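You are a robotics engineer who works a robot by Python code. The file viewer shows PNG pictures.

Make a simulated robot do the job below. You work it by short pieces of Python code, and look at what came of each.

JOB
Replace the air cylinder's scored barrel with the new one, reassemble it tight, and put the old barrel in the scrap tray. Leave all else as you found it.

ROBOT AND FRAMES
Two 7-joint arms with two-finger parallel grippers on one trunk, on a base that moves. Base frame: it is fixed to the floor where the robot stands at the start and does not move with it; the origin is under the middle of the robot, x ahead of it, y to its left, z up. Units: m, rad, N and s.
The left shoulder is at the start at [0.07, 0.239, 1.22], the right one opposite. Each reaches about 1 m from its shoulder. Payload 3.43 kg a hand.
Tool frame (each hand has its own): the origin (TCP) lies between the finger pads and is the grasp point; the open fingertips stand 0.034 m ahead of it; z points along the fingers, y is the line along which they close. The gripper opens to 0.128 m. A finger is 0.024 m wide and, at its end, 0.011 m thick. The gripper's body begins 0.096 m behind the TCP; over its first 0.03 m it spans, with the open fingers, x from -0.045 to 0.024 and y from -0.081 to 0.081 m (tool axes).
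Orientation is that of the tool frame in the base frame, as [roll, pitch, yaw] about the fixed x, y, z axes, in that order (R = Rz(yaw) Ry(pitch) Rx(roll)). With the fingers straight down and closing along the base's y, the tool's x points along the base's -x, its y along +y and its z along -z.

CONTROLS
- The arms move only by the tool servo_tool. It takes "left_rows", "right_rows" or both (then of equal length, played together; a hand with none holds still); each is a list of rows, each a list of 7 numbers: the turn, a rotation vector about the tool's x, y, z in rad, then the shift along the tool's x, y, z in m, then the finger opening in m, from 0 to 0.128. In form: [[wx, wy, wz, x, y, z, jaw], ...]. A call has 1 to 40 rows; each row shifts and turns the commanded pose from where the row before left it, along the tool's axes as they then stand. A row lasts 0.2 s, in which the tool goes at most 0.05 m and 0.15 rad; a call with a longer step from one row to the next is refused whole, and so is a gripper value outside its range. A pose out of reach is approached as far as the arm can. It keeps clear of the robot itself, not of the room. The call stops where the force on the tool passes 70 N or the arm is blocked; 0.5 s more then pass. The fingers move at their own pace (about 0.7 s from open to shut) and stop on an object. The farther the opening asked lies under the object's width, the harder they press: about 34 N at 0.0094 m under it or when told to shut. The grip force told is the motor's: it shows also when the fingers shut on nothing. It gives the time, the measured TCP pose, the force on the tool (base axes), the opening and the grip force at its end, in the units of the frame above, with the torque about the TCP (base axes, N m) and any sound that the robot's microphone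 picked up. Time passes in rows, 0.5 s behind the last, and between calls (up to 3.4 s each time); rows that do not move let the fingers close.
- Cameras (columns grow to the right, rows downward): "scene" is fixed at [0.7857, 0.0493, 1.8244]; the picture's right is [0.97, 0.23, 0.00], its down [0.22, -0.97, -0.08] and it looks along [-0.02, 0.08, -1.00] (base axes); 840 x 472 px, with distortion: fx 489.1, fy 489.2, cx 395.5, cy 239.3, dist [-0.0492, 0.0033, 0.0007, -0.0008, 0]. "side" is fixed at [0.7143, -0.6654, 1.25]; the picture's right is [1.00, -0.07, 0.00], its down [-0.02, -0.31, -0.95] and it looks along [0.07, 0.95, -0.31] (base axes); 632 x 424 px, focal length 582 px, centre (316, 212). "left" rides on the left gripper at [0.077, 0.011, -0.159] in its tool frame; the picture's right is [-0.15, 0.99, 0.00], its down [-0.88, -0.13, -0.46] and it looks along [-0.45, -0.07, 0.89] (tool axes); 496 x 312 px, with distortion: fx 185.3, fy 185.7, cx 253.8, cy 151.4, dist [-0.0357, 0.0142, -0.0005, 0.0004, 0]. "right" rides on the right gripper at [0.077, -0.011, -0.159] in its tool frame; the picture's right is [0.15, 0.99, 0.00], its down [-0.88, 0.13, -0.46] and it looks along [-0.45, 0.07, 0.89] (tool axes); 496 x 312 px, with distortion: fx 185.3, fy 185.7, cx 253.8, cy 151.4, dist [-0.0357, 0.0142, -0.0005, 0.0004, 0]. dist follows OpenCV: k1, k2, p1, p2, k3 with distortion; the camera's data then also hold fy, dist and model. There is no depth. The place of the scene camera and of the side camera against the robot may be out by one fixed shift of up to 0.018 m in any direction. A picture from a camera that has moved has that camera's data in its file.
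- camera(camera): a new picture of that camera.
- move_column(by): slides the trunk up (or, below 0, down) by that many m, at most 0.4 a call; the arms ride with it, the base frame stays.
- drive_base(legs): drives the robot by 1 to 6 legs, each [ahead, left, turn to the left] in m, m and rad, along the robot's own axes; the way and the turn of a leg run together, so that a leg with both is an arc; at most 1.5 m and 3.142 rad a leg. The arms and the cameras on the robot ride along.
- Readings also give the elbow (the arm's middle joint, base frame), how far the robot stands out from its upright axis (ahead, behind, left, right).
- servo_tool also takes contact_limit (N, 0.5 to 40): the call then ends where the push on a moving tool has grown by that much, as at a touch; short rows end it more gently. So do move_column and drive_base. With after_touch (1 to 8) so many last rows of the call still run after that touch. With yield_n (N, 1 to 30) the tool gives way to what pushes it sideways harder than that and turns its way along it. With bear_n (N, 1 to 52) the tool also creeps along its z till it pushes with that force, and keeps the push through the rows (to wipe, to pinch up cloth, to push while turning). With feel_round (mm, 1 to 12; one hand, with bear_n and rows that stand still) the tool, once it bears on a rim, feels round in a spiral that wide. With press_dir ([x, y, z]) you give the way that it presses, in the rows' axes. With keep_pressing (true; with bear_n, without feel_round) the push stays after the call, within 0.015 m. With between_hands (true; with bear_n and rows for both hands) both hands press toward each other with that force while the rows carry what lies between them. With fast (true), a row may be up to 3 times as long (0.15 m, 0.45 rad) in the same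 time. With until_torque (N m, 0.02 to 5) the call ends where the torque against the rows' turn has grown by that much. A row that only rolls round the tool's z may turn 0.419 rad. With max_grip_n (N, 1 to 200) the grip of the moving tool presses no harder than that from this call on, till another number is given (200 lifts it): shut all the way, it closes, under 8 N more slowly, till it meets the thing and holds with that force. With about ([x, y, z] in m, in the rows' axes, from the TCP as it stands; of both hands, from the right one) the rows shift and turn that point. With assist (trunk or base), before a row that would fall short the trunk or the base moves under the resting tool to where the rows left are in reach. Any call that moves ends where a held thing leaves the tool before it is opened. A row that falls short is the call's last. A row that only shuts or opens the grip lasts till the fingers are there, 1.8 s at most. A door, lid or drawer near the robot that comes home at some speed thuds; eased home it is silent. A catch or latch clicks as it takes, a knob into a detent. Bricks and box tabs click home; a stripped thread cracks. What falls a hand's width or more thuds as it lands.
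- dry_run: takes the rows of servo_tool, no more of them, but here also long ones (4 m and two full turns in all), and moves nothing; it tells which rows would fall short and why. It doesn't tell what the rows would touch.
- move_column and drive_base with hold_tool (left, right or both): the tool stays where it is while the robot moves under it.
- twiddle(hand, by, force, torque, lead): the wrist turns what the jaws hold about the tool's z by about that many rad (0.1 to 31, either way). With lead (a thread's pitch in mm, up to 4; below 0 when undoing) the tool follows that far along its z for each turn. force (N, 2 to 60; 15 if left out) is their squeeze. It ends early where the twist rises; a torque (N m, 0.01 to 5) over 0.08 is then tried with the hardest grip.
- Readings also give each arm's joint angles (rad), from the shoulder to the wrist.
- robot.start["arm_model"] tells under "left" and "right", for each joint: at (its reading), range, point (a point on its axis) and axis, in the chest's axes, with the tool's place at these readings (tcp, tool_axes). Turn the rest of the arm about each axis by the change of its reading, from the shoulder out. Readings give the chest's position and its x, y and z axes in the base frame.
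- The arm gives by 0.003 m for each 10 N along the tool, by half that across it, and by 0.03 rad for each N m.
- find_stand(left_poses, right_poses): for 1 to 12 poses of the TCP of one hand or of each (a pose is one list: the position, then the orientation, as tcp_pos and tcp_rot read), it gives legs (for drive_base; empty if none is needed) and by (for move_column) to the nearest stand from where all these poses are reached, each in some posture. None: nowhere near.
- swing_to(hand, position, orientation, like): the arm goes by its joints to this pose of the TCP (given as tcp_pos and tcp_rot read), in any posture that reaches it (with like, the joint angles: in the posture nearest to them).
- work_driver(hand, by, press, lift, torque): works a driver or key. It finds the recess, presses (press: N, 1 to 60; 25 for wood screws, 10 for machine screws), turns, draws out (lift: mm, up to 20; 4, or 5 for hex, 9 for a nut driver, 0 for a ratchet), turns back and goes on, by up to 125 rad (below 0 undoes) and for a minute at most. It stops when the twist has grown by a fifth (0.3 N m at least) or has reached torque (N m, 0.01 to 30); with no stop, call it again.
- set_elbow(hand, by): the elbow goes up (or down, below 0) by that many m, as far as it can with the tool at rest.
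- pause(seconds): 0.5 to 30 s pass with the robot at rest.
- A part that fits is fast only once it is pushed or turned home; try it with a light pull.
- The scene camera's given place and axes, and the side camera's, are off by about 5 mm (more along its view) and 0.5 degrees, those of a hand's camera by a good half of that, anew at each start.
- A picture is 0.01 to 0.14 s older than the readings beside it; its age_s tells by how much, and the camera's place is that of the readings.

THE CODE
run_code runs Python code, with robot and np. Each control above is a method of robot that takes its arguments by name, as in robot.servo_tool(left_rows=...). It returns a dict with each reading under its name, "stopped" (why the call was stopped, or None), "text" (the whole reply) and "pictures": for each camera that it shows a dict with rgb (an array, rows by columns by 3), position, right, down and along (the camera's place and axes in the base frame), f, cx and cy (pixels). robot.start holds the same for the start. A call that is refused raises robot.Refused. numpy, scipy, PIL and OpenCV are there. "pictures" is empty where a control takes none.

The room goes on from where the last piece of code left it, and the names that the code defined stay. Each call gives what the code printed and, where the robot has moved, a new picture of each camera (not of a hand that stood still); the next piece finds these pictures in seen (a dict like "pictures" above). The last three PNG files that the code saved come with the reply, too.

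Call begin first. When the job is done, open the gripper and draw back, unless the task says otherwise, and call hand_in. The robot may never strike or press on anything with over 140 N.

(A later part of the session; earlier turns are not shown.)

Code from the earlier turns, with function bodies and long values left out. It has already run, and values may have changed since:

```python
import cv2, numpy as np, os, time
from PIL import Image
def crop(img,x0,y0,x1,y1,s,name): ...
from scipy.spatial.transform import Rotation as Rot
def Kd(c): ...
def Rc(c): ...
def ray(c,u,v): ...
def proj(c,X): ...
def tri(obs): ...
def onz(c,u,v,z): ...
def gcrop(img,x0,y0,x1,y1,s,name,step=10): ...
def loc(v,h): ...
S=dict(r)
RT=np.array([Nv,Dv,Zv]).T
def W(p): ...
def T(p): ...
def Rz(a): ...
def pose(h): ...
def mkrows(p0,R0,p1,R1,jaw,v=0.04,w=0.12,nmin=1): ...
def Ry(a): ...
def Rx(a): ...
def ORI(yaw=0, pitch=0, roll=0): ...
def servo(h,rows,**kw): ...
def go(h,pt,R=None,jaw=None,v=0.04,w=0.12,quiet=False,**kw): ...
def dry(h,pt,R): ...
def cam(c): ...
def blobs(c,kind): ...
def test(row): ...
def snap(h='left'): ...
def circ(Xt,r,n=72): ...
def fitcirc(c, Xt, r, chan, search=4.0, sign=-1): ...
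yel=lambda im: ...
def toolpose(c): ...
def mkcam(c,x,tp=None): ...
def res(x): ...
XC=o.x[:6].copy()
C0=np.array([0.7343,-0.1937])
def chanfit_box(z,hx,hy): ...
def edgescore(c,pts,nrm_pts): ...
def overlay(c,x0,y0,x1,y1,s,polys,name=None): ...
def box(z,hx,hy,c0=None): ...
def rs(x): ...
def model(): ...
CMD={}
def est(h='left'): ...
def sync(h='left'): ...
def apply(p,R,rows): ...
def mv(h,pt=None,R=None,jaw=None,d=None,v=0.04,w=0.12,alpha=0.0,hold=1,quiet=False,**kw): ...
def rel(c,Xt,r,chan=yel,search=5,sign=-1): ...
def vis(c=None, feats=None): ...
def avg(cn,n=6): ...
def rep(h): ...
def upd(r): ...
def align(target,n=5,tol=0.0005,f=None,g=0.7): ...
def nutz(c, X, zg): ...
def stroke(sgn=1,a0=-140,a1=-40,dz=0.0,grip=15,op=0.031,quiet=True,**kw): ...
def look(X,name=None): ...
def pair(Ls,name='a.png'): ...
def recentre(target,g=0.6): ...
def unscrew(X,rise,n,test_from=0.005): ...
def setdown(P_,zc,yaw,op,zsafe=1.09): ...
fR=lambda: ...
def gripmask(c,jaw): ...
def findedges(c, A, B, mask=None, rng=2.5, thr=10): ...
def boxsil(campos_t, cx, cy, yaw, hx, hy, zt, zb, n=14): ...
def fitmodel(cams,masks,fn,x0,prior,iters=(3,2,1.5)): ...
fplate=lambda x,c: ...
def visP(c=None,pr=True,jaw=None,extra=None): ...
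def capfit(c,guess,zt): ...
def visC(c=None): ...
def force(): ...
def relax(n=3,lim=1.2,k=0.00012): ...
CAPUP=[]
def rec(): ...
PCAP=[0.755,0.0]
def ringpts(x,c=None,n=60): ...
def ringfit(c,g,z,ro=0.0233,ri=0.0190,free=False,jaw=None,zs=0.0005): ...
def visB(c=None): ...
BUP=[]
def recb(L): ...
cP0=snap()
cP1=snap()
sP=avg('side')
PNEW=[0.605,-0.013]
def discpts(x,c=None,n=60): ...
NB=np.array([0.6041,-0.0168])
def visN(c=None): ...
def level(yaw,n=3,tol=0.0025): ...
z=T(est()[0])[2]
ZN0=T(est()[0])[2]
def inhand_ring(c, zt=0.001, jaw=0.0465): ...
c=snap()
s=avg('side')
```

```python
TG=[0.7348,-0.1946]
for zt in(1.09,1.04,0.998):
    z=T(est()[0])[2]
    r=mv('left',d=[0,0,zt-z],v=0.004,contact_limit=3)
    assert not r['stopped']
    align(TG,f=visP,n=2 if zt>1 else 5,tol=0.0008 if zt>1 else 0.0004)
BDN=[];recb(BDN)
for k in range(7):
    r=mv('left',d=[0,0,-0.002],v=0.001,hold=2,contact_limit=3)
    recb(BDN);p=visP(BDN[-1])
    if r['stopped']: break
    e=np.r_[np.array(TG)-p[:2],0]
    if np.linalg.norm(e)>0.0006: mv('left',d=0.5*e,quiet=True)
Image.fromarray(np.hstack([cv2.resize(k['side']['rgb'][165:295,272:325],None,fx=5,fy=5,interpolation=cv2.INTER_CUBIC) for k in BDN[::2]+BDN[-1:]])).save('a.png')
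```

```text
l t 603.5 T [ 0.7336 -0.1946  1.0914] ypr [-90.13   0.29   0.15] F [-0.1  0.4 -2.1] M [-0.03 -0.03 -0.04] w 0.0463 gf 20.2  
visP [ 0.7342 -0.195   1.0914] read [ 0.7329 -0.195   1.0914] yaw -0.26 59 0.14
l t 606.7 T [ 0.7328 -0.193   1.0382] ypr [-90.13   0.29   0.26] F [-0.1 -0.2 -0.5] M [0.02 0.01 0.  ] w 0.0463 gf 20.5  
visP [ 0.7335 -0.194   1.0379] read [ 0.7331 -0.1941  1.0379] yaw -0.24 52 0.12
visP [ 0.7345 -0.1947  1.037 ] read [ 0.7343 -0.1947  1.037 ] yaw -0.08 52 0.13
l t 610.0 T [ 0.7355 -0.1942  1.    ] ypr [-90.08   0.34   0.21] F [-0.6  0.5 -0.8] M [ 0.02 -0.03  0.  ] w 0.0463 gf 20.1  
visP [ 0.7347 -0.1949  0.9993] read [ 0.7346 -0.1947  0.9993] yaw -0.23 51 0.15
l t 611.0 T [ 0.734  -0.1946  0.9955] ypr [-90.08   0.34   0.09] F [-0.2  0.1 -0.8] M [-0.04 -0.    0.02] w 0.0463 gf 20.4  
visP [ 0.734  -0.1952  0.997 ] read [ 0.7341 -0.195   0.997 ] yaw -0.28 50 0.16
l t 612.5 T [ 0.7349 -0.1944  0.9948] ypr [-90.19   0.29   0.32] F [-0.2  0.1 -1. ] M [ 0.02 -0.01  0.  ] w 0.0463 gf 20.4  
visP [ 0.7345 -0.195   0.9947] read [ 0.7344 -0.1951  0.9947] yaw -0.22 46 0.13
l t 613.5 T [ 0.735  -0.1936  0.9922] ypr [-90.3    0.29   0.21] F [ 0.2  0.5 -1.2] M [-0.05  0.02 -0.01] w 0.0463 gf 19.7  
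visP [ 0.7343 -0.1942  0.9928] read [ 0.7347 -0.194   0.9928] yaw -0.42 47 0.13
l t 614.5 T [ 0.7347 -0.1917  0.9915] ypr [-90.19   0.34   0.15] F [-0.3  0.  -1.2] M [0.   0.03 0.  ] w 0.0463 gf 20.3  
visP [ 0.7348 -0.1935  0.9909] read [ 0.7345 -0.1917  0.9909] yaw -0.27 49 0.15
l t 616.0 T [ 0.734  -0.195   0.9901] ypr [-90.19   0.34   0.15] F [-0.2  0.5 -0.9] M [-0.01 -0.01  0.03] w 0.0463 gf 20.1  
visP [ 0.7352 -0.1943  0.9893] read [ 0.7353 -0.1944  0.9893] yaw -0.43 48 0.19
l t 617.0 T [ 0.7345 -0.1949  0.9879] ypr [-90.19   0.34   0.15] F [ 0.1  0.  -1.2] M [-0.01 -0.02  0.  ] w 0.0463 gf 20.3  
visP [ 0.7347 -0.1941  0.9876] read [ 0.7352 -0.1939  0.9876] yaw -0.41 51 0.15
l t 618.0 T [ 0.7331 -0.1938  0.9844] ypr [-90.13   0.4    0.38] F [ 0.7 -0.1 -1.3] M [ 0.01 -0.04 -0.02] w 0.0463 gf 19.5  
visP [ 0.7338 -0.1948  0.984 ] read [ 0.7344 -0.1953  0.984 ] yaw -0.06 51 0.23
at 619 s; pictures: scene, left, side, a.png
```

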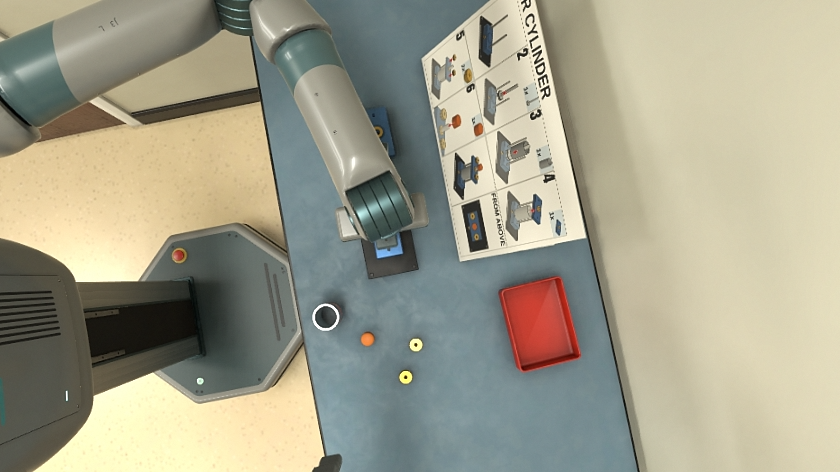

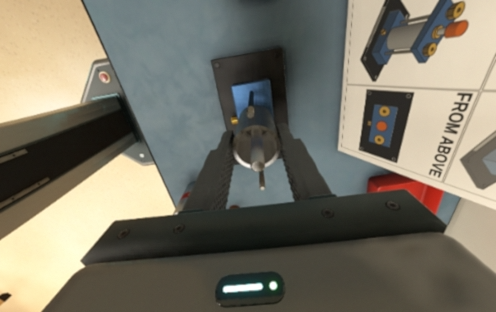

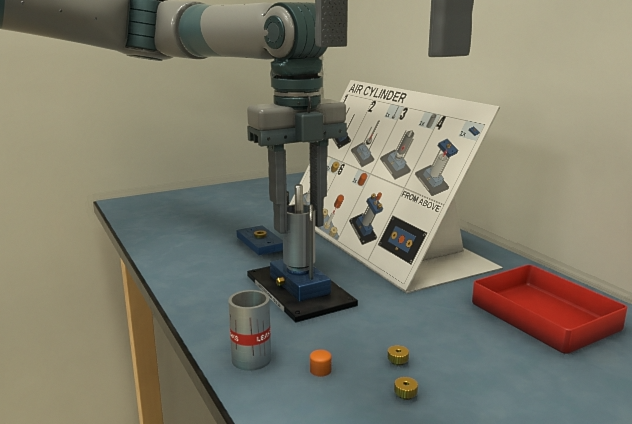

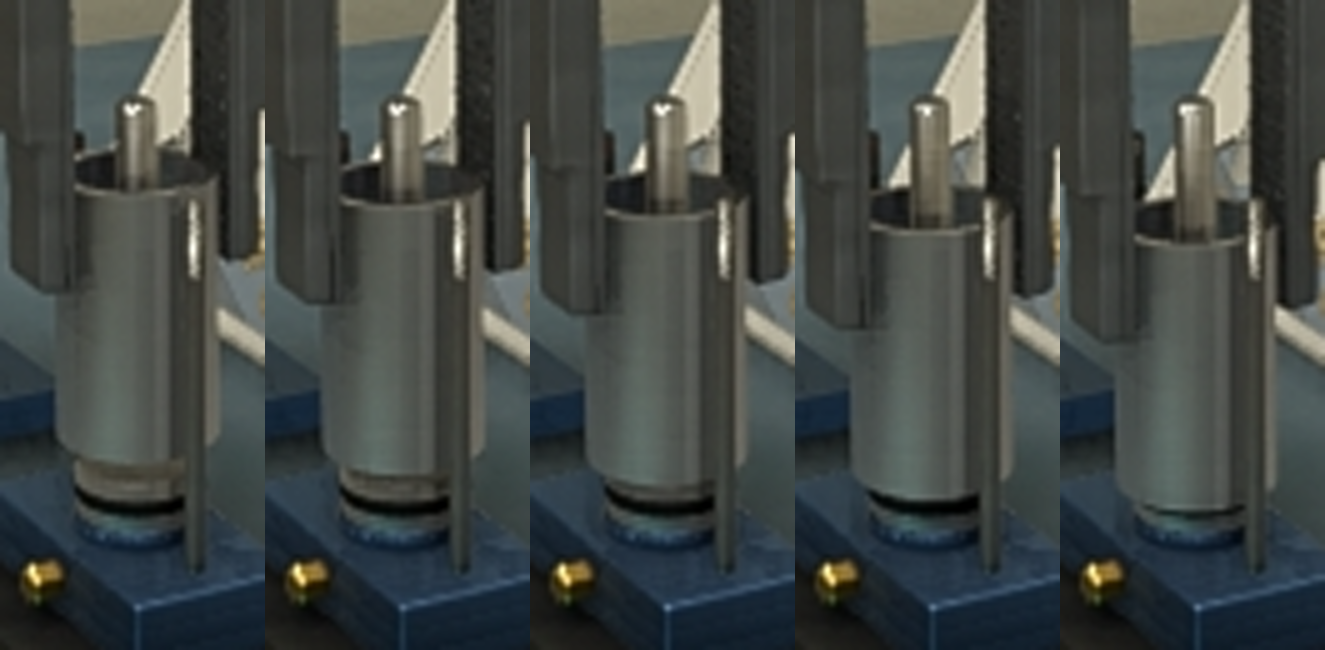

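```python
TG=[0.7344,-0.1941]
for k in range(10):
    r=mv('left',d=[0,0,-0.002],v=0.001,hold=2,contact_limit=3)
    recb(BDN);p=visP(BDN[-1])
    if r['stopped']: break
    e=np.r_[np.array(TG)-p[:2],0]
    if np.linalg.norm(e)>0.0006: mv('left',d=0.5*e,quiet=True)
Image.fromarray(np.hstack([cv2.resize(k['side']['rgb'][175:295,272:325],None,fx=7,fy=7,interpolation=cv2.INTER_CUBIC) for k in (BUP[0],BDN[-1])])).save('a.png')
```

```text
l t 619.5 T [ 0.7337 -0.1953  0.9843] ypr [-90.08   0.4    0.21] F [-0.2  0.3 -1.2] M [ 0.02 -0.01  0.02] w 0.0463 gf 20.3  
visP [ 0.7345 -0.1949  0.9827] read [ 0.7348 -0.1944  0.9827] yaw 0.03 52 0.14
l t 621.0 T [ 0.7352 -0.193   0.9813] ypr [-90.08   0.4    0.21] F [-0.  -0.1 -0.9] M [-0.03  0.03  0.01] w 0.0463 gf 20.2  
visP [ 0.7352 -0.1942  0.982 ] read [ 0.7352 -0.1938  0.982 ] yaw -0.07 51 0.23
l t 622.5 T [ 0.736  -0.194   0.9788] ypr [-90.19   0.23   0.15] F [-0.2 -0.1 -1.2] M [0.02 0.02 0.  ] w 0.0463 gf 20.6  
visP [ 0.7356 -0.1938  0.9781] read [ 0.7358 -0.1943  0.9781] yaw -0.13 50 0.15
l t 624.0 T [ 0.7346 -0.194   0.9767] ypr [-90.13   0.4    0.21] F [ 0.2 -0.3 -1.2] M [0.   0.   0.01] w 0.0463 gf 20.6  
visP [ 0.7345 -0.1941  0.9763] read [ 0.7355 -0.1935  0.9763] yaw -0.05 51 0.13
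l t 625.0 T [ 0.7353 -0.1922  0.9738] ypr [-90.13   0.4    0.21] F [ 0.  -0.5 -1. ] M [ 0.   -0.02 -0.03] w 0.0463 gf 20.2  
visP [ 0.7345 -0.1941  0.9739] read [ 0.7342 -0.1937  0.9739] yaw -0.13 49 0.14
l t 626.0 T [ 0.7341 -0.1946  0.9736] ypr [-90.13   0.34   0.21] F [ 0.  -0.7 -0.3] M [-0.06  0.04  0.01] w 0.0463 gf 20.1  
visP [ 0.7346 -0.194   0.9733] read [ 0.7348 -0.1945  0.9733] yaw 0.02 51 0.12
l t 627.0 T [ 0.7336 -0.1942  0.9701] ypr [-90.13   0.23   0.38] F [ 1.  -0.2 -0.6] M [-0.02 -0.07  0.  ] w 0.0463 gf 20.6  
visP [ 0.7338 -0.1943  0.9708] read [ 0.7345 -0.194   0.9708] yaw -0.34 50 0.13
l t 628.8 T [ 0.7343 -0.194   0.9703] ypr [-90.25   0.34   0.21] F [0.3 0.4 0.3] M [-0.04  0.04  0.02] w 0.0463 gf 20.3 STOP stopped in row 4 (left hand): the force on the tool changed by as much as was asked; the commanded pose now li 
visP [ 0.7342 -0.194   0.9702] read [ 0.7348 -0.1947  0.9702] yaw -0.22 49 0.14
at 629 s; pictures: scene, left, side, a.png
```

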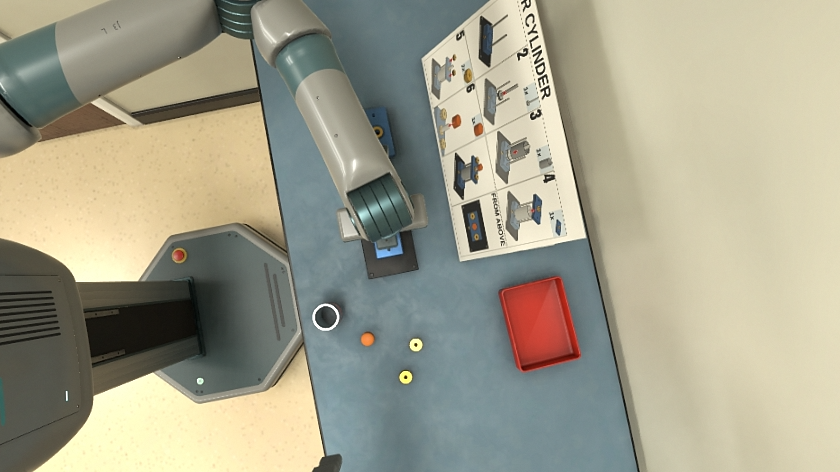

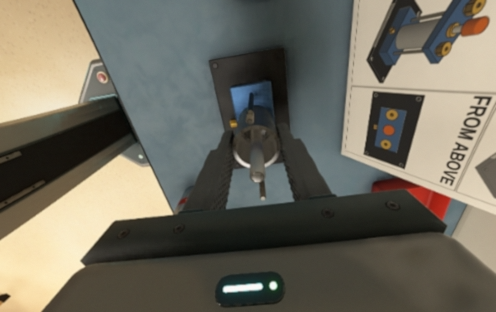

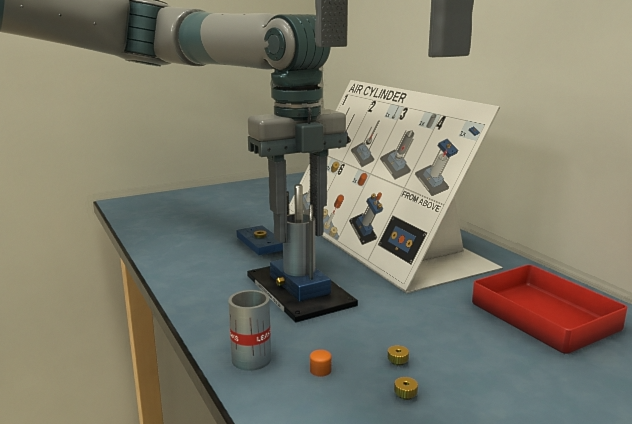

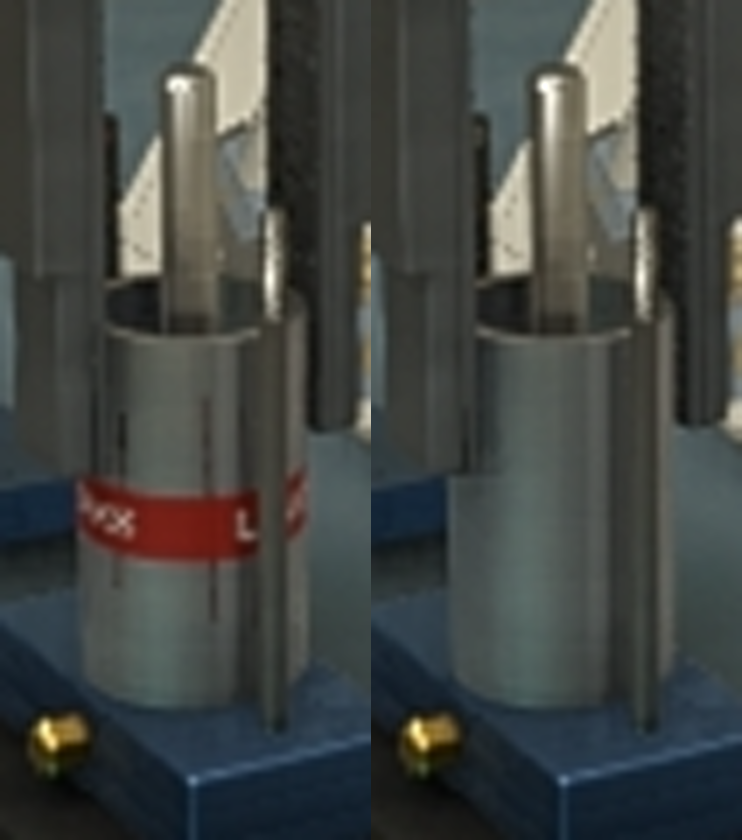

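```python
mv('left',jaw=0.062,hold=5)
mv('left',d=[0,0,0.05],v=0.008)
mv('left',d=[0,0,0.055],v=0.015,alpha=0.5)
c=snap();cc=mkcam(c,XC);m=gripmask(c,0.062);off=visP(c)-T(toolpose(c)[0])
print('ring',ringfit(c,C0,0.9675)[0][:2]+off[:2])
xr,n3,md3,sg=fitmodel([cc],[m],discpts,[C0[0],C0[1],1.019,0.005],np.array([.003,.003,.0003,.002]),iters=(2,1.5));print('rod',xr[:2]+off[:2],xr[3]);ROD=xr[:2]+off[:2]
gcrop(c['rgb'],205,60,295,170,8,'c.png')
mv('left',[0.756,0.002,1.075],ORI(-90),alpha=0.4,jaw=0.068)
mv('left',[0.756,0.002,0.94],alpha=0.4,v=0.025)
CAPT=np.array([0.756,0.002])
def visC2(c=None):
    c=snap() if c is None else c
    x,n_,md=capfit(c,CAPT,0.8695); p=T(toolpose(c)[0]); q=p-np.r_[x[:2]-CAPT,0]
    print('visC2',q,'read',p,'yaw',np.degrees(x[2]).round(2),'z',x[3].round(4),n_,round(md,2)); return q
level(-90)
align(CAPT,f=visC2,n=2)
z=T(est()[0])[2]
mv('left',d=[0,0,0.890-z],v=0.004,contact_limit=3)
align(CAPT,f=visC2,n=4)
c=snap();gcrop(c['rgb'],200,70,310,200,6,'b.png')
```

```text
l t 630.3 T [ 0.7344 -0.1945  0.9704] ypr [-90.3    0.29   0.02] F [-0.  -0.   0.1] M [0.01 0.01 0.01] w 0.0624 gf 0.1  
l t 632.2 T [ 0.7322 -0.1932  1.0195] ypr [-90.02   0.34   0.02] F [ 0.9  0.  -0.8] M [-0.01 -0.01 -0.02] w 0.0624 gf 0.0  
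l t 633.5 T [ 0.7345 -0.1964  1.0753] ypr [-90.19   0.34   0.21] F [ 0.3 -0.3  0.4] M [-0.02  0.02 -0.03] w 0.0624 gf 0.0  
visP [ 0.7332 -0.1967  1.0745] read [ 0.7335 -0.197   1.0745] yaw -0.13 77 0.13
ring [ 0.7345 -0.1939]
rod [ 0.7345 -0.1935] 0.004834683752400205
l t 635.3 T [0.7594 0.0041 1.0792] ypr [-90.25  -0.06   0.03] F [ 0.2 -0.5 -0.3] M [0.04 0.   0.06] w 0.0682 gf 0.1  
l t 637.1 T [0.754  0.0029 0.9356] ypr [-90.25  -0.06   0.03] F [0.2 0.7 0.6] M [ 0.01 -0.01  0.  ] w 0.0682 gf 0.1  
level [-0.04  0.01 -0.15]
level [-0.09 -0.08  0.3 ]
level [-0.08 -0.04 -0.2 ]
visC2 [0.7545 0.0042 0.938 ] read [0.7536 0.0037 0.938 ] yaw 0.32 z 0.8693 82 0.12
visC2 [0.7564 0.0028 0.9364] read [0.7556 0.0024 0.9364] yaw 0.41 z 0.8675 84 0.12
visC2 [0.7571 0.002  0.9368] read [0.7561 0.0011 0.9368] yaw 0.36 z 0.8679 82 0.12
l t 644.1 T [0.754  0.0005 0.8927] ypr [-90.25  -0.11   0.32] F [ 0.   0.  -0.1] M [0.   0.01 0.02] w 0.0682 gf 0.1  
visC2 [0.7559 0.0008 0.8922] read [0.7541 0.0011 0.8922] yaw 0.4 z 0.8696 82 0.11
visC2 [0.7556 0.0011 0.8922] read [0.754  0.0013 0.8922] yaw 0.35 z 0.8697 82 0.12
visC2 [0.7567 0.0021 0.8917] read [0.756  0.0015 0.8917] yaw 0.32 z 0.8692 83 0.11
visC2 [0.7564 0.0022 0.8916] read [0.7558 0.0016 0.8916] yaw 0.36 z 0.869 83 0.12
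at 646 s; pictures: scene, left, side, c.png, b.png
```

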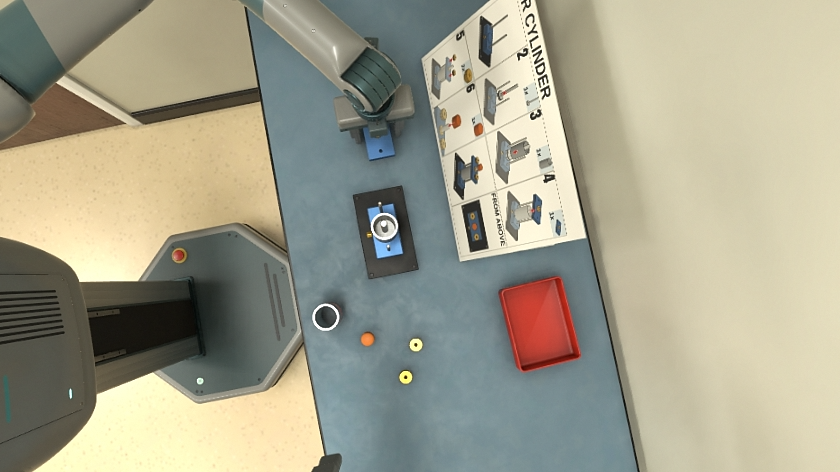

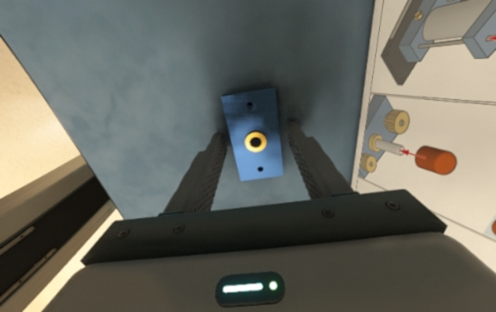

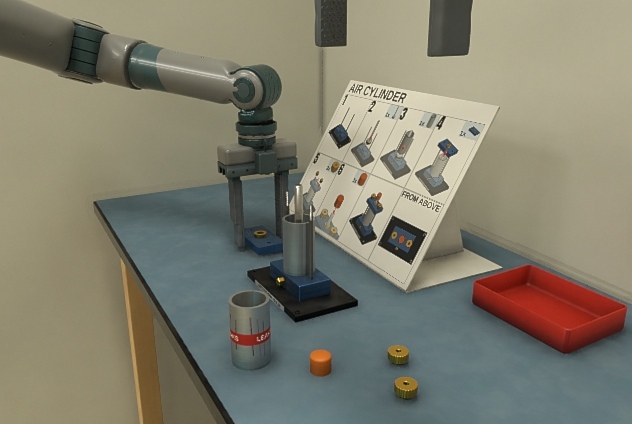

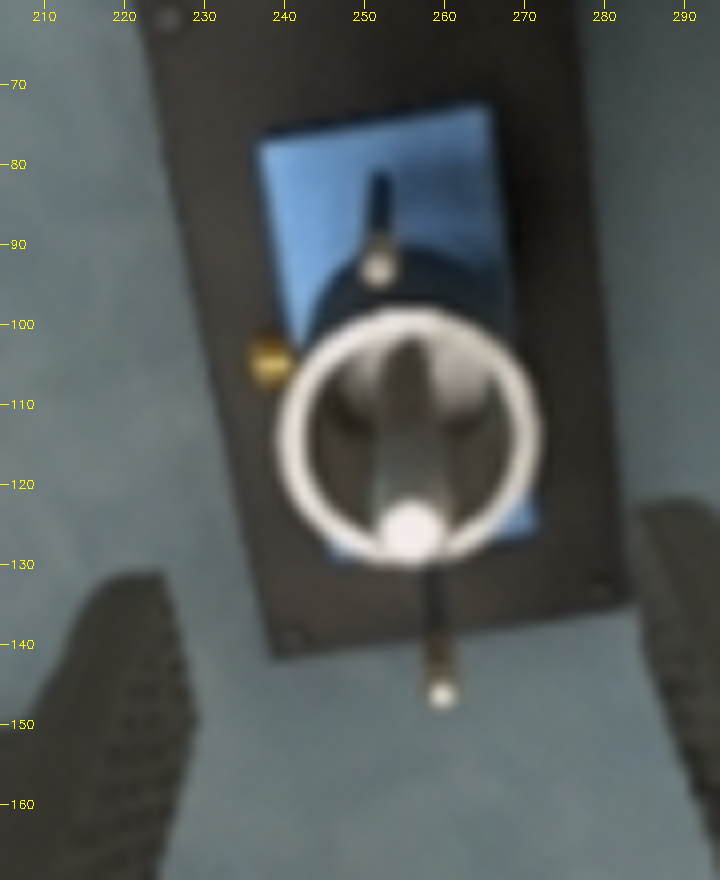

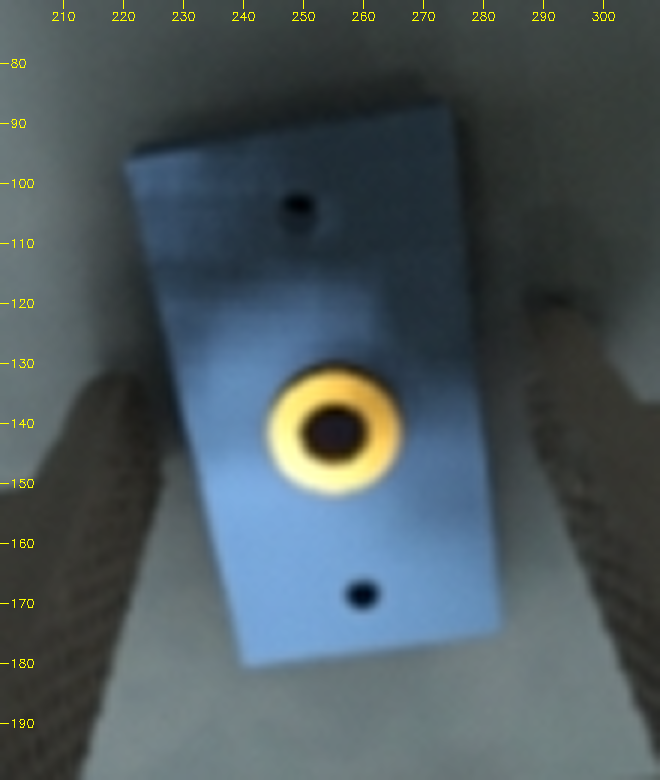

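```python
mv('left',d=[0,0,-0.0015],quiet=True,contact_limit=3)
mv('left',jaw=0.0,hold=5,max_grip_n=30)
ZC0=T(est()[0])[2];print(ZC0)
mv('left',d=[0,0,0.02],v=0.004)
def inhand_cap(c,zt):
    tp=(W([0,0,1.0]),ORI(-90)); cc=mkcam(c,XC,tp); m=gripmask(c,0.0517)
    x,n_,md,sg=fitmodel([cc],[m],lambda y,k:fplate([y[0],y[1],y[2],.026,.05,y[3],y[3]],k),[0,0,0,1.0-zt],np.array([.004,.004,.05,.002]),iters=(3,2,1.5))
    uv,dr,s=fitcirc(cc,[0,0,1.0-zt+.005],0.011,yel,3)
    return (x[:2]*1000).round(2),np.degrees(x[2]).round(2),round((1-x[3])*1000,1),uv.round(2),round(dr,2)
for k in CAPUP:
    print(visP(k,pr=False,jaw=0.0517),inhand_cap(k,0.0205))
mv('left',PCAP+[1.095],v=0.025,alpha=0.4)
mv('left',[0.7345,-0.1937,1.09],v=0.02,alpha=0.4)
level(-90)
c=snap();print('now',visP(c),inhand_cap(c,0.0205))
```

```text
l t 648.7 T [0.7552 0.0022 0.8904] ypr [-90.25  -0.11   0.21] F [-0.1 -0.3  0.1] M [-0.02 -0.04  0.01] w 0.052 gf 29.9  
0.8913151985505227
l t 650.2 T [0.7557 0.0015 0.9117] ypr [-90.13  -0.11   0.15] F [-0.3 -0.1 -2.3] M [-0.01  0.   -0.02] w 0.052 gf 30.0  
[ 0.735  -0.1942  1.0005] (array([ 0.21, -0.4 ]), np.float64(-0.11), np.float64(20.7), array([255.49, 142.32]), np.float64(0.17))
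[ 0.7342 -0.1946  1.0019] (array([ 0.19, -0.41]), np.float64(-0.04), np.float64(20.6), array([255.61, 142.71]), np.float64(0.4))
[ 0.7352 -0.194   1.0031] (array([ 0.2 , -0.36]), np.float64(0.01), np.float64(20.6), array([255.47, 142.82]), np.float64(0.47))
[ 0.7352 -0.1949  1.0075] (array([ 0.19, -0.4 ]), np.float64(-0.06), np.float64(20.7), array([255.62, 142.81]), np.float64(0.42))
[ 0.7353 -0.1952  1.0103] (array([ 0.19, -0.38]), np.float64(-0.02), np.float64(20.8), array([255.63, 142.88]), np.float64(0.47))
[ 0.7355 -0.1943  1.0147] (array([ 0.17, -0.39]), np.float64(-0.02), np.float64(20.7), array([255.54, 142.86]), np.float64(0.52))
[ 0.7357 -0.1946  1.018 ] (array([ 0.19, -0.45]), np.float64(-0.04), np.float64(20.8), array([255.58, 142.52]), np.float64(0.27))
[ 0.7347 -0.1954  1.0231] (array([ 0.17, -0.42]), np.float64(-0.01), np.float64(20.7), array([255.6 , 142.55]), np.float64(0.29))
[ 0.7355 -0.1949  1.0261] (array([ 0.2 , -0.41]), np.float64(-0.01), np.float64(20.7), array([255.59, 142.52]), np.float64(0.27))
[ 0.7349 -0.1949  1.0325] (array([ 0.18, -0.4 ]), np.float64(-0.03), np.float64(20.7), array([255.6 , 142.53]), np.float64(0.28))
[ 0.7353 -0.1951  1.0375] (array([ 0.18, -0.4 ]), np.float64(0.0), np.float64(20.7), array([255.6 , 142.52]), np.float64(0.27))
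[ 0.7362 -0.1949  1.0424] (array([ 0.2, -0.4]), np.float64(-0.01), np.float64(20.7), array([255.56, 142.49]), np.float64(0.24))
[ 0.736  -0.1957  1.0476] (array([ 0.2 , -0.32]), np.float64(-0.01), np.float64(20.5), array([255.59, 142.53]), np.float64(0.28))
[ 0.7353 -0.1957  1.0526] (array([ 0.19, -0.38]), np.float64(-0.03), np.float64(20.6), array([255.59, 142.51]), np.float64(0.26))
[ 0.7352 -0.1945  1.0579] (array([ 0.18, -0.47]), np.float64(-0.11), np.float64(20.8), array([255.59, 142.52]), np.float64(0.27))
[ 0.7344 -0.1955  1.0685] (array([ 0.17, -0.45]), np.float64(-0.11), np.float64(20.7), array([255.6 , 142.52]), np.float64(0.27))
[ 0.7345 -0.1958  1.0946] (array([ 0.1 , -0.47]), np.float64(-0.15), np.float64(20.7), array([255.6 , 142.52]), np.float64(0.27))
l t 652.2 T [0.7515 0.0006 1.0963] ypr [-90.13  -0.11   0.21] F [ 0.9 -0.4 -1.8] M [-0.02 -0.02  0.01] w 0.052 gf 30.7  
l t 655.0 T [ 0.7345 -0.1935  1.0877] ypr [-90.13   0.     0.15] F [-0.8 -0.2 -1.6] M [ 0.03 -0.03  0.  ] w 0.052 gf 29.8  
level [ 0.16  0.04 -0.12]
level [0.05 0.02 0.36]
level [ 0.05 -0.08 -0.1 ]
visP [ 0.7359 -0.194   1.0885] read [ 0.7364 -0.1932  1.0885] yaw -0.1 49 0.13
now [ 0.7359 -0.194   1.0885] (array([1.  , 1.83]), np.float64(0.17), np.float64(17.7), array([255.76, 142.61]), np.float64(0.21))
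at 657 s; pictures: scene, left, side
```

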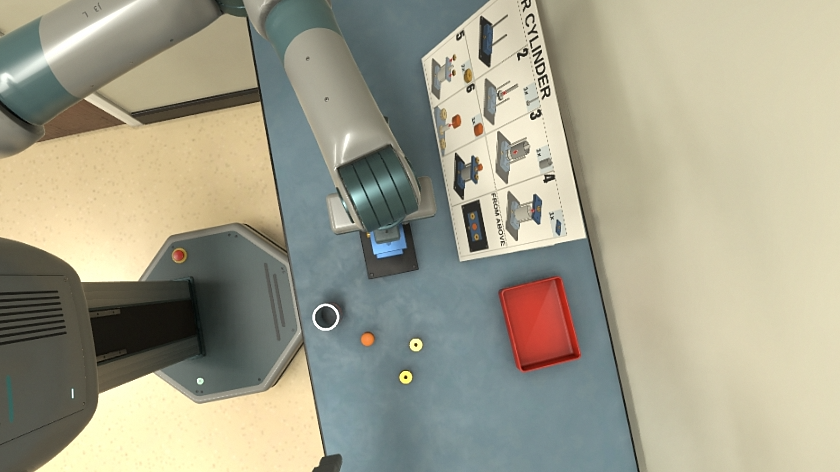

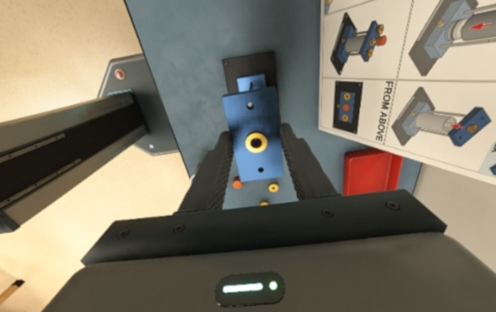

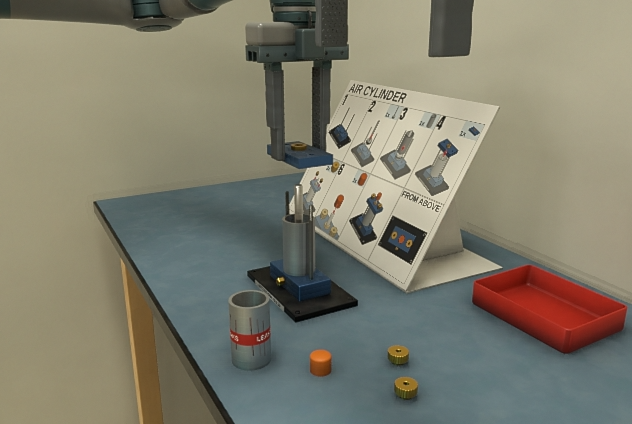

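```python
a_=overlay(mkcam(CAPUP[-1],XC,(W([0,0,1.0]),ORI(-90))),210,70,300,190,7,[box(0.9793,.026,.05,[.0002,-.0004])])
b_=overlay(mkcam(c,XC,(W([0,0,1.0]),ORI(-90))),210,70,300,190,7,[box(0.9793,.026,.05,[.0002,-.0004])])
Image.fromarray(np.hstack([a_,b_])).save('a.png')
s=avg('side');Image.fromarray(np.hstack([cv2.resize(k['rgb'][120:200,260:340],None,fx=8,fy=8,interpolation=cv2.INTER_CUBIC) for k in (CAPUP[-1]['side'],s)])).save('b.png')
for i in range(3): print(inhand_cap(snap(),0.0207))
```

```text
(array([0.94, 1.79]), np.float64(0.17), np.float64(17.7), array([255.75, 142.61]), np.float64(0.22))
(array([0.96, 1.81]), np.float64(0.09), np.float64(17.8), array([255.76, 142.6 ]), np.float64(0.22))
(array([0.95, 1.75]), np.float64(0.14), np.float64(17.9), array([255.75, 142.61]), np.float64(0.22))
at 657 s; pictures: a.png, b.png
```

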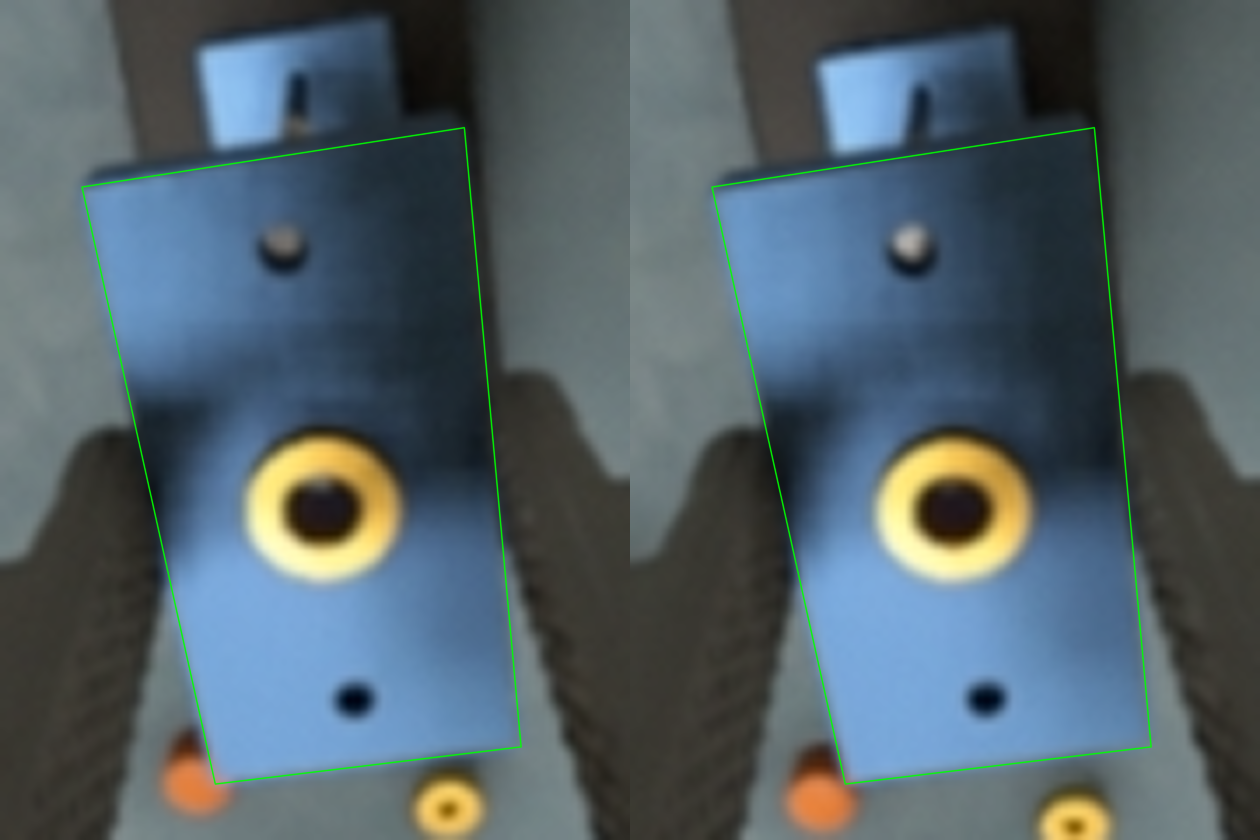

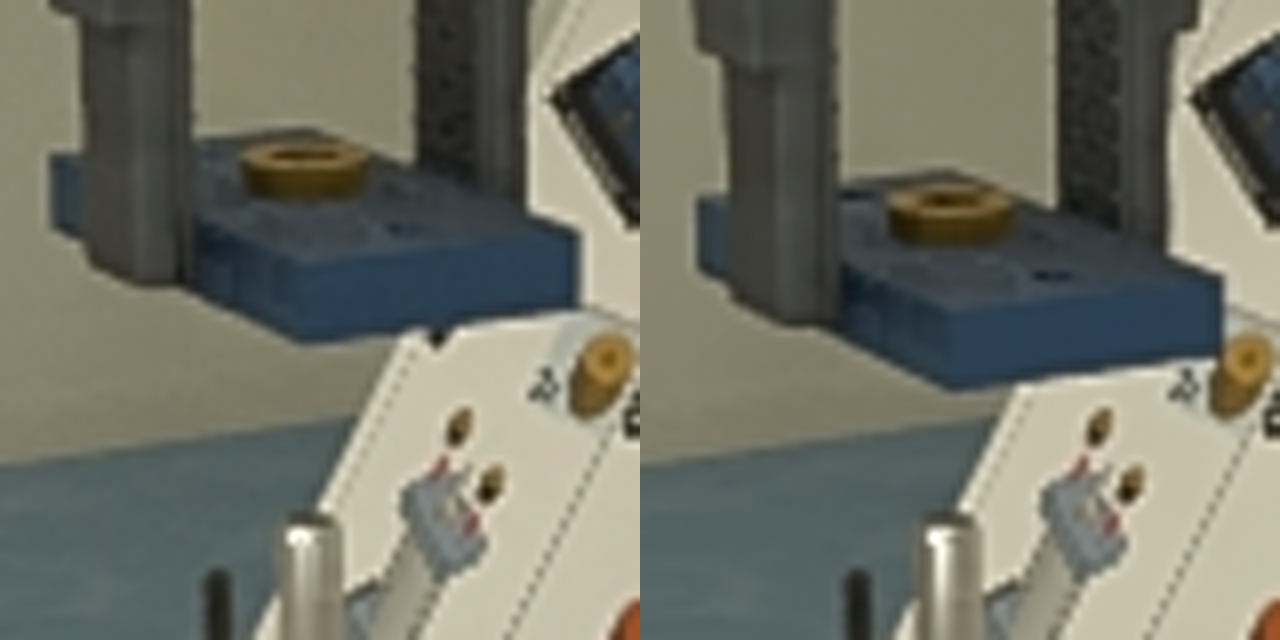

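```python
TG=[0.7346,-0.1940]
z=T(est()[0])[2]
mv('left',d=[0,0,1.064-z],v=0.003,contact_limit=3)
align(TG,f=visP,n=6,tol=0.0004)
CDN=[];recb(CDN)
def creep(TG,zend,L,step=0.002,lim=3,n=40):
    for k in range(n):
        r=mv('left',d=[0,0,-step],v=0.001,hold=2,contact_limit=lim)
        recb(L);p=visP(L[-1])
        if r['stopped'] or p[2]<zend: break
        F=force()
        if np.hypot(F[0],F[1])>1.8: relax()
        else:
            e=np.r_[np.array(TG)-p[:2],0]
            if np.linalg.norm(e)>0.0006: mv('left',d=0.5*e,quiet=True)
    return r
r=creep(TG,1.036,CDN)
Image.fromarray(np.hstack([cv2.resize(k['side']['rgb'][150:235,262:337],None,fx=6,fy=6,interpolation=cv2.INTER_CUBIC) for k in (CDN[0],CDN[len(CDN)//2],CDN[-1])])).save('a.png')
```

```text
l t 659.4 T [ 0.7349 -0.1938  1.0651] ypr [-90.19   0.11  -0.03] F [-0.2 -0.6 -1.8] M [-0.02 -0.01  0.02] w 0.052 gf 30.1  
visP [ 0.7357 -0.1938  1.0645] read [ 0.735  -0.1944  1.0645] yaw -0.14 45 0.15
visP [ 0.735  -0.1942  1.0637] read [ 0.7351 -0.1939  1.0637] yaw -0.1 47 0.18
visP [ 0.7345 -0.1939  1.0647] read [ 0.7349 -0.1933  1.0647] yaw -0.15 47 0.15
l t 661.9 T [ 0.7347 -0.194   1.0614] ypr [-90.19   0.11  -0.03] F [-0.1 -0.2 -2.2] M [ 0.01 -0.02 -0.03] w 0.052 gf 30.4  
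visP [ 0.7342 -0.1938  1.0611] read [ 0.734  -0.1936  1.0611] yaw -0.14 50 0.23
l t 663.0 T [ 0.7331 -0.1934  1.0592] ypr [-90.19   0.11  -0.03] F [-0.1  0.4 -1.8] M [ 0.01  0.03 -0.01] w 0.052 gf 30.3  
visP [ 0.734  -0.1939  1.0592] read [ 0.7333 -0.1938  1.0592] yaw 0.21 50 0.13
l t 663.9 T [ 0.7345 -0.1927  1.0593] ypr [-90.19   0.11  -0.03] F [ 0.1  0.2 -1.9] M [ 0.03 -0.    0.  ] w 0.052 gf 30.3  
visP [ 0.7346 -0.1935  1.0592] read [ 0.7338 -0.1926  1.0592] yaw -0.02 51 0.17
l t 664.9 T [ 0.7325 -0.1927  1.0543] ypr [-90.19   0.11  -0.03] F [ 0.1 -0.4 -2.1] M [ 0.    0.01 -0.02] w 0.052 gf 30.5  
visP [ 0.7339 -0.1941  1.055 ] read [ 0.733  -0.1941  1.055 ] yaw -0.04 51 0.15
l t 666.4 T [ 0.734  -0.1935  1.0547] ypr [-90.19   0.11  -0.03] F [ 0.2 -0.1 -2.1] M [-0.   -0.01 -0.05] w 0.052 gf 29.9  
visP [ 0.7345 -0.1944  1.0554] read [ 0.7347 -0.1936  1.0554] yaw -0.12 51 0.19
l t 667.4 T [ 0.7344 -0.1933  1.0545] ypr [-90.19   0.11  -0.03] F [ 0.1  0.2 -1.8] M [ 0.04 -0.02 -0.01] w 0.052 gf 30.0  
visP [ 0.7348 -0.1939  1.0533] read [ 0.735  -0.1932  1.0533] yaw -0.12 50 0.13
l t 668.4 T [ 0.7348 -0.1939  1.0515] ypr [-90.19   0.11  -0.03] F [ 0.  -0.3 -2.3] M [-0.01 -0.01 -0.01] w 0.052 gf 29.9  
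visP [ 0.7348 -0.1948  1.0507] read [ 0.7337 -0.1941  1.0507] yaw -0.06 49 0.13
l t 669.9 T [ 0.7352 -0.1928  1.0479] ypr [-90.19   0.11  -0.03] F [ 0.1 -0.2 -2.1] M [ 0.01 -0.    0.01] w 0.052 gf 30.5  
visP [ 0.7348 -0.1935  1.0488] read [ 0.7333 -0.193   1.0488] yaw -0.07 49 0.13
l t 670.9 T [ 0.7342 -0.1919  1.0462] ypr [-90.19   0.11  -0.03] F [ 0.4 -0.3 -2.2] M [-0.02 -0.02 -0.03] w 0.052 gf 30.4  
visP [ 0.7344 -0.1929  1.0464] read [ 0.7345 -0.1921  1.0464] yaw 0.11 48 0.12
l t 672.4 T [ 0.7346 -0.1929  1.0456] ypr [-90.19   0.11  -0.03] F [ 0.4 -0.2 -2.1] M [-0.03 -0.01  0.  ] w 0.052 gf 30.2  
visP [ 0.7348 -0.1939  1.0443] read [ 0.7341 -0.1931  1.0443] yaw -0.13 49 0.13
l t 673.4 T [ 0.7339 -0.1933  1.044 ] ypr [-90.19   0.11  -0.03] F [-0.   0.1 -1.6] M [-0.03 -0.01 -0.02] w 0.052 gf 29.8  
visP [ 0.7348 -0.1937  1.0433] read [ 0.7343 -0.1939  1.0433] yaw -0.1 49 0.14
l t 674.4 T [ 0.7328 -0.1935  1.0415] ypr [-90.19   0.11  -0.03] F [ 0.2 -0.  -2.2] M [-0.01 -0.02  0.03] w 0.052 gf 30.5  
visP [ 0.7344 -0.1944  1.0413] read [ 0.734  -0.1943  1.0413] yaw -0.2 48 0.14
l t 675.4 T [ 0.7335 -0.193   1.0407] ypr [-90.19   0.11  -0.03] F [-0.5  0.2 -1.6] M [-0.04 -0.   -0.03] w 0.052 gf 30.5  
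visP [ 0.7348 -0.1941  1.0391] read [ 0.7337 -0.1937  1.0391] yaw -0.14 48 0.13
l t 676.5 T [ 0.7344 -0.1932  1.0362] ypr [-90.19   0.11  -0.03] F [-0.1 -0.1 -2. ] M [ 0.01 -0.01  0.02] w 0.052 gf 30.1  
visP [ 0.7344 -0.1936  1.0359] read [ 0.7335 -0.1935  1.0359] yaw -0.21 46 0.13
at 676 s; pictures: scene, left, side, a.png
```

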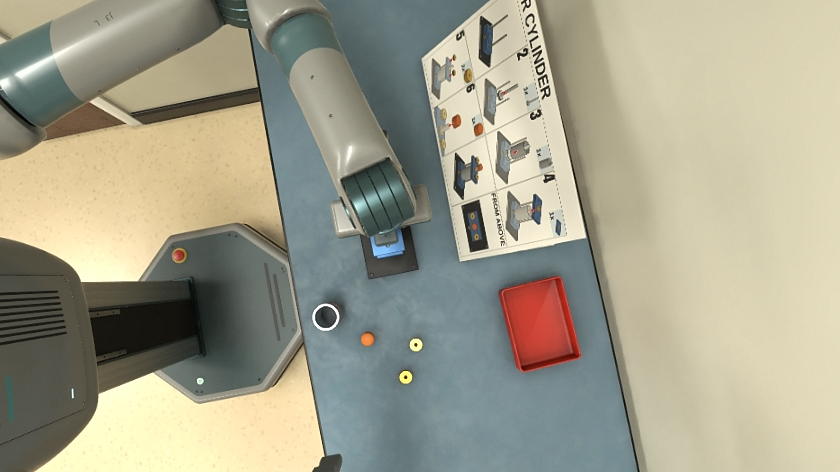

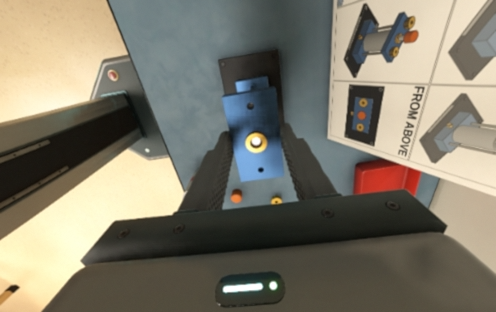

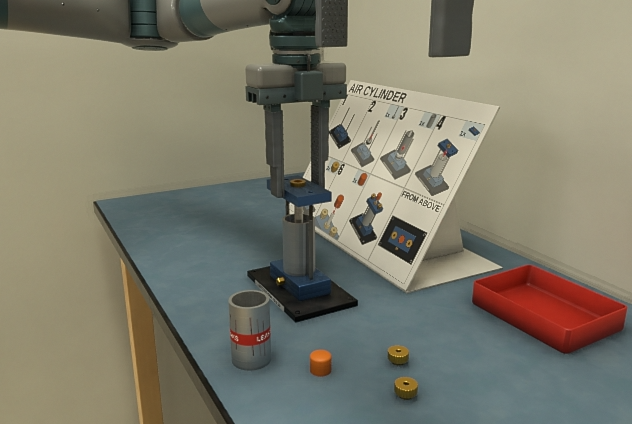

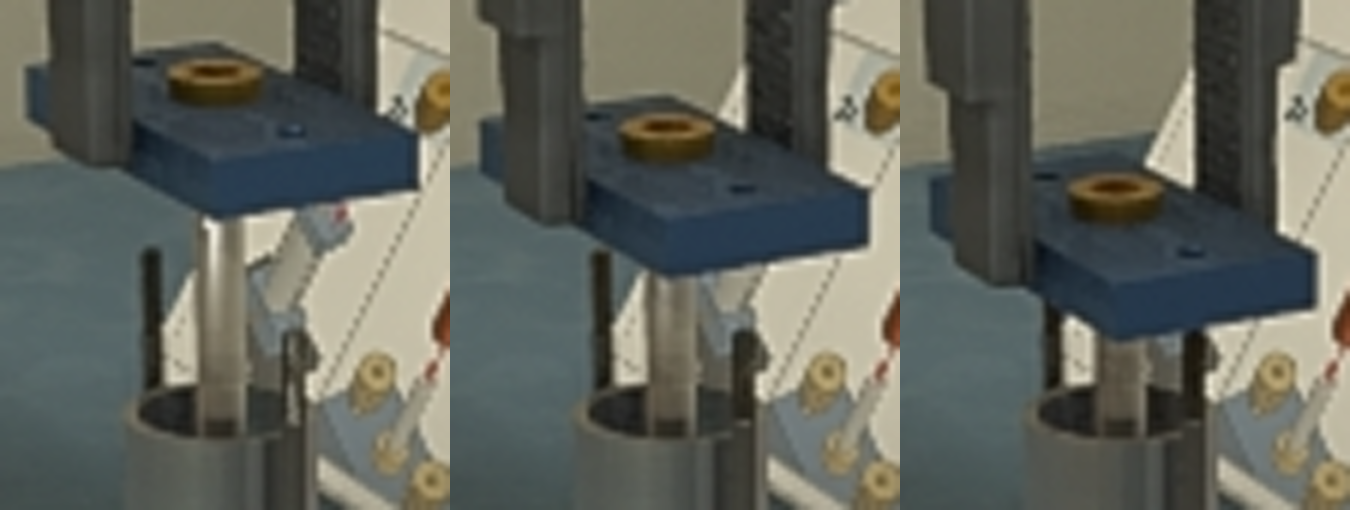

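```python
r=creep([0.7347,-0.1941],0.997,CDN)
Image.fromarray(np.hstack([cv2.resize(k['side']['rgb'][170:250,262:337],None,fx=8,fy=8,interpolation=cv2.INTER_CUBIC) for k in (CAPUP[0],CDN[-1])])).save('a.png')
```

```text
l t 677.4 T [ 0.7333 -0.194   1.0336] ypr [-90.19   0.11  -0.03] F [ 0.4 -0.2 -1.8] M [ 0.   -0.02  0.02] w 0.052 gf 30.8  
visP [ 0.7345 -0.194   1.0341] read [ 0.7343 -0.1926  1.0341] yaw -0.29 45 0.13
l t 678.5 T [ 0.7341 -0.1924  1.0328] ypr [-90.19   0.06  -0.03] F [-0.4 -0.1 -2.1] M [ 0.    0.   -0.01] w 0.052 gf 30.7  
visP [ 0.7346 -0.193   1.0322] read [ 0.7343 -0.1922  1.0322] yaw -0.27 45 0.13
l t 680.0 T [ 0.7353 -0.1944  1.0297] ypr [-90.19   0.11  -0.03] F [ 0.  0. -2.] M [ 0.01  0.02 -0.01] w 0.052 gf 30.8  
visP [ 0.7351 -0.1938  1.0297] read [ 0.7354 -0.1933  1.0297] yaw -0.24 44 0.12
l t 681.0 T [ 0.7351 -0.1939  1.0288] ypr [-90.19   0.11  -0.03] F [ 0.3 -0.2 -2. ] M [-0.02 -0.   -0.02] w 0.052 gf 30.1  
visP [ 0.7348 -0.1939  1.0281] read [ 0.7338 -0.1934  1.0281] yaw -0.46 43 0.13
l t 682.0 T [ 0.7331 -0.1928  1.027 ] ypr [-90.25   0.06   0.15] F [ 0.6 -0.4 -1.9] M [-0.01 -0.07 -0.02] w 0.052 gf 29.9  
visP [ 0.7343 -0.1935  1.0266] read [ 0.7331 -0.1942  1.0266] yaw -0.33 43 0.13
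l t 683.5 T [ 0.7337 -0.1943  1.0243] ypr [-90.08   0.11  -0.03] F [ 0.1 -0.2 -1.9] M [0.05 0.01 0.02] w 0.052 gf 29.7  
visP [ 0.7349 -0.194   1.0241] read [ 0.7341 -0.1943  1.0241] yaw -0.26 45 0.13
l t 684.5 T [ 0.7347 -0.1939  1.0218] ypr [-90.08   0.11  -0.03] F [-0.2  0.3 -1.8] M [-0.   -0.01 -0.02] w 0.052 gf 30.3  
visP [ 0.7353 -0.1939  1.0219] read [ 0.7346 -0.1931  1.0219] yaw -0.22 48 0.13
l t 686.0 T [ 0.7337 -0.1937  1.0201] ypr [-90.08   0.11   0.09] F [-0.1 -0.4 -2.2] M [ 0.03 -0.07 -0.02] w 0.052 gf 30.1  
visP [ 0.7344 -0.1939  1.0196] read [ 0.7345 -0.1933  1.0196] yaw -0.19 47 0.15
l t 687.0 T [ 0.7339 -0.1938  1.0179] ypr [-90.25   0.17   0.21] F [ 1.9  0.3 -1.4] M [ 0.01 -0.07 -0.09] w 0.052 gf 30.4  
visP [ 0.7344 -0.1942  1.0187] read [ 0.7338 -0.1938  1.0187] yaw -0.38 52 0.19
l t 688.9 T [ 0.7339 -0.1936  1.0184] ypr [-90.25   0.23   0.03] F [-0.2  0.5 -1.9] M [-0.01  0.03  0.01] w 0.052 gf 30.1  
visP [ 0.7347 -0.1943  1.0176] read [ 0.7339 -0.195   1.0176] yaw -0.24 53 0.14
l t 689.9 T [ 0.734  -0.1931  1.0145] ypr [-90.25   0.23   0.03] F [-0.   0.1 -1.7] M [-0.   -0.03  0.  ] w 0.052 gf 30.1  
visP [ 0.7347 -0.1939  1.0138] read [ 0.7338 -0.193   1.0138] yaw -0.34 53 0.15
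l t 690.9 T [ 0.7339 -0.1943  1.012 ] ypr [-90.25   0.11   0.03] F [ 1.2  0.3 -1.7] M [ 0.   -0.04 -0.06] w 0.052 gf 30.1  
visP [ 0.735  -0.1939  1.0123] read [ 0.734  -0.1942  1.0123] yaw -0.67 52 0.25
l t 691.9 T [ 0.734  -0.1939  1.0104] ypr [-90.13   0.23   0.03] F [-0.  -0.1 -1.1] M [ 0.03 -0.06  0.01] w 0.052 gf 30.2  
visP [ 0.7347 -0.1942  1.0101] read [ 0.734  -0.1931  1.0101] yaw -0.37 51 0.24
l t 693.3 T [ 0.7343 -0.1948  1.0097] ypr [-90.13   0.4   -0.21] F [-0.1  1.   2.1] M [ 0.02  0.02 -0.04] w 0.052 gf 30.3 STOP stopped in row 4 (left hand): the force on the tool changed by as much as was asked; the commanded pose now li 
visP [ 0.7356 -0.1939  1.01  ] read [ 0.7346 -0.1941  1.01  ] yaw -0.46 51 0.13
at 693 s; pictures: scene, left, side, a.png
```

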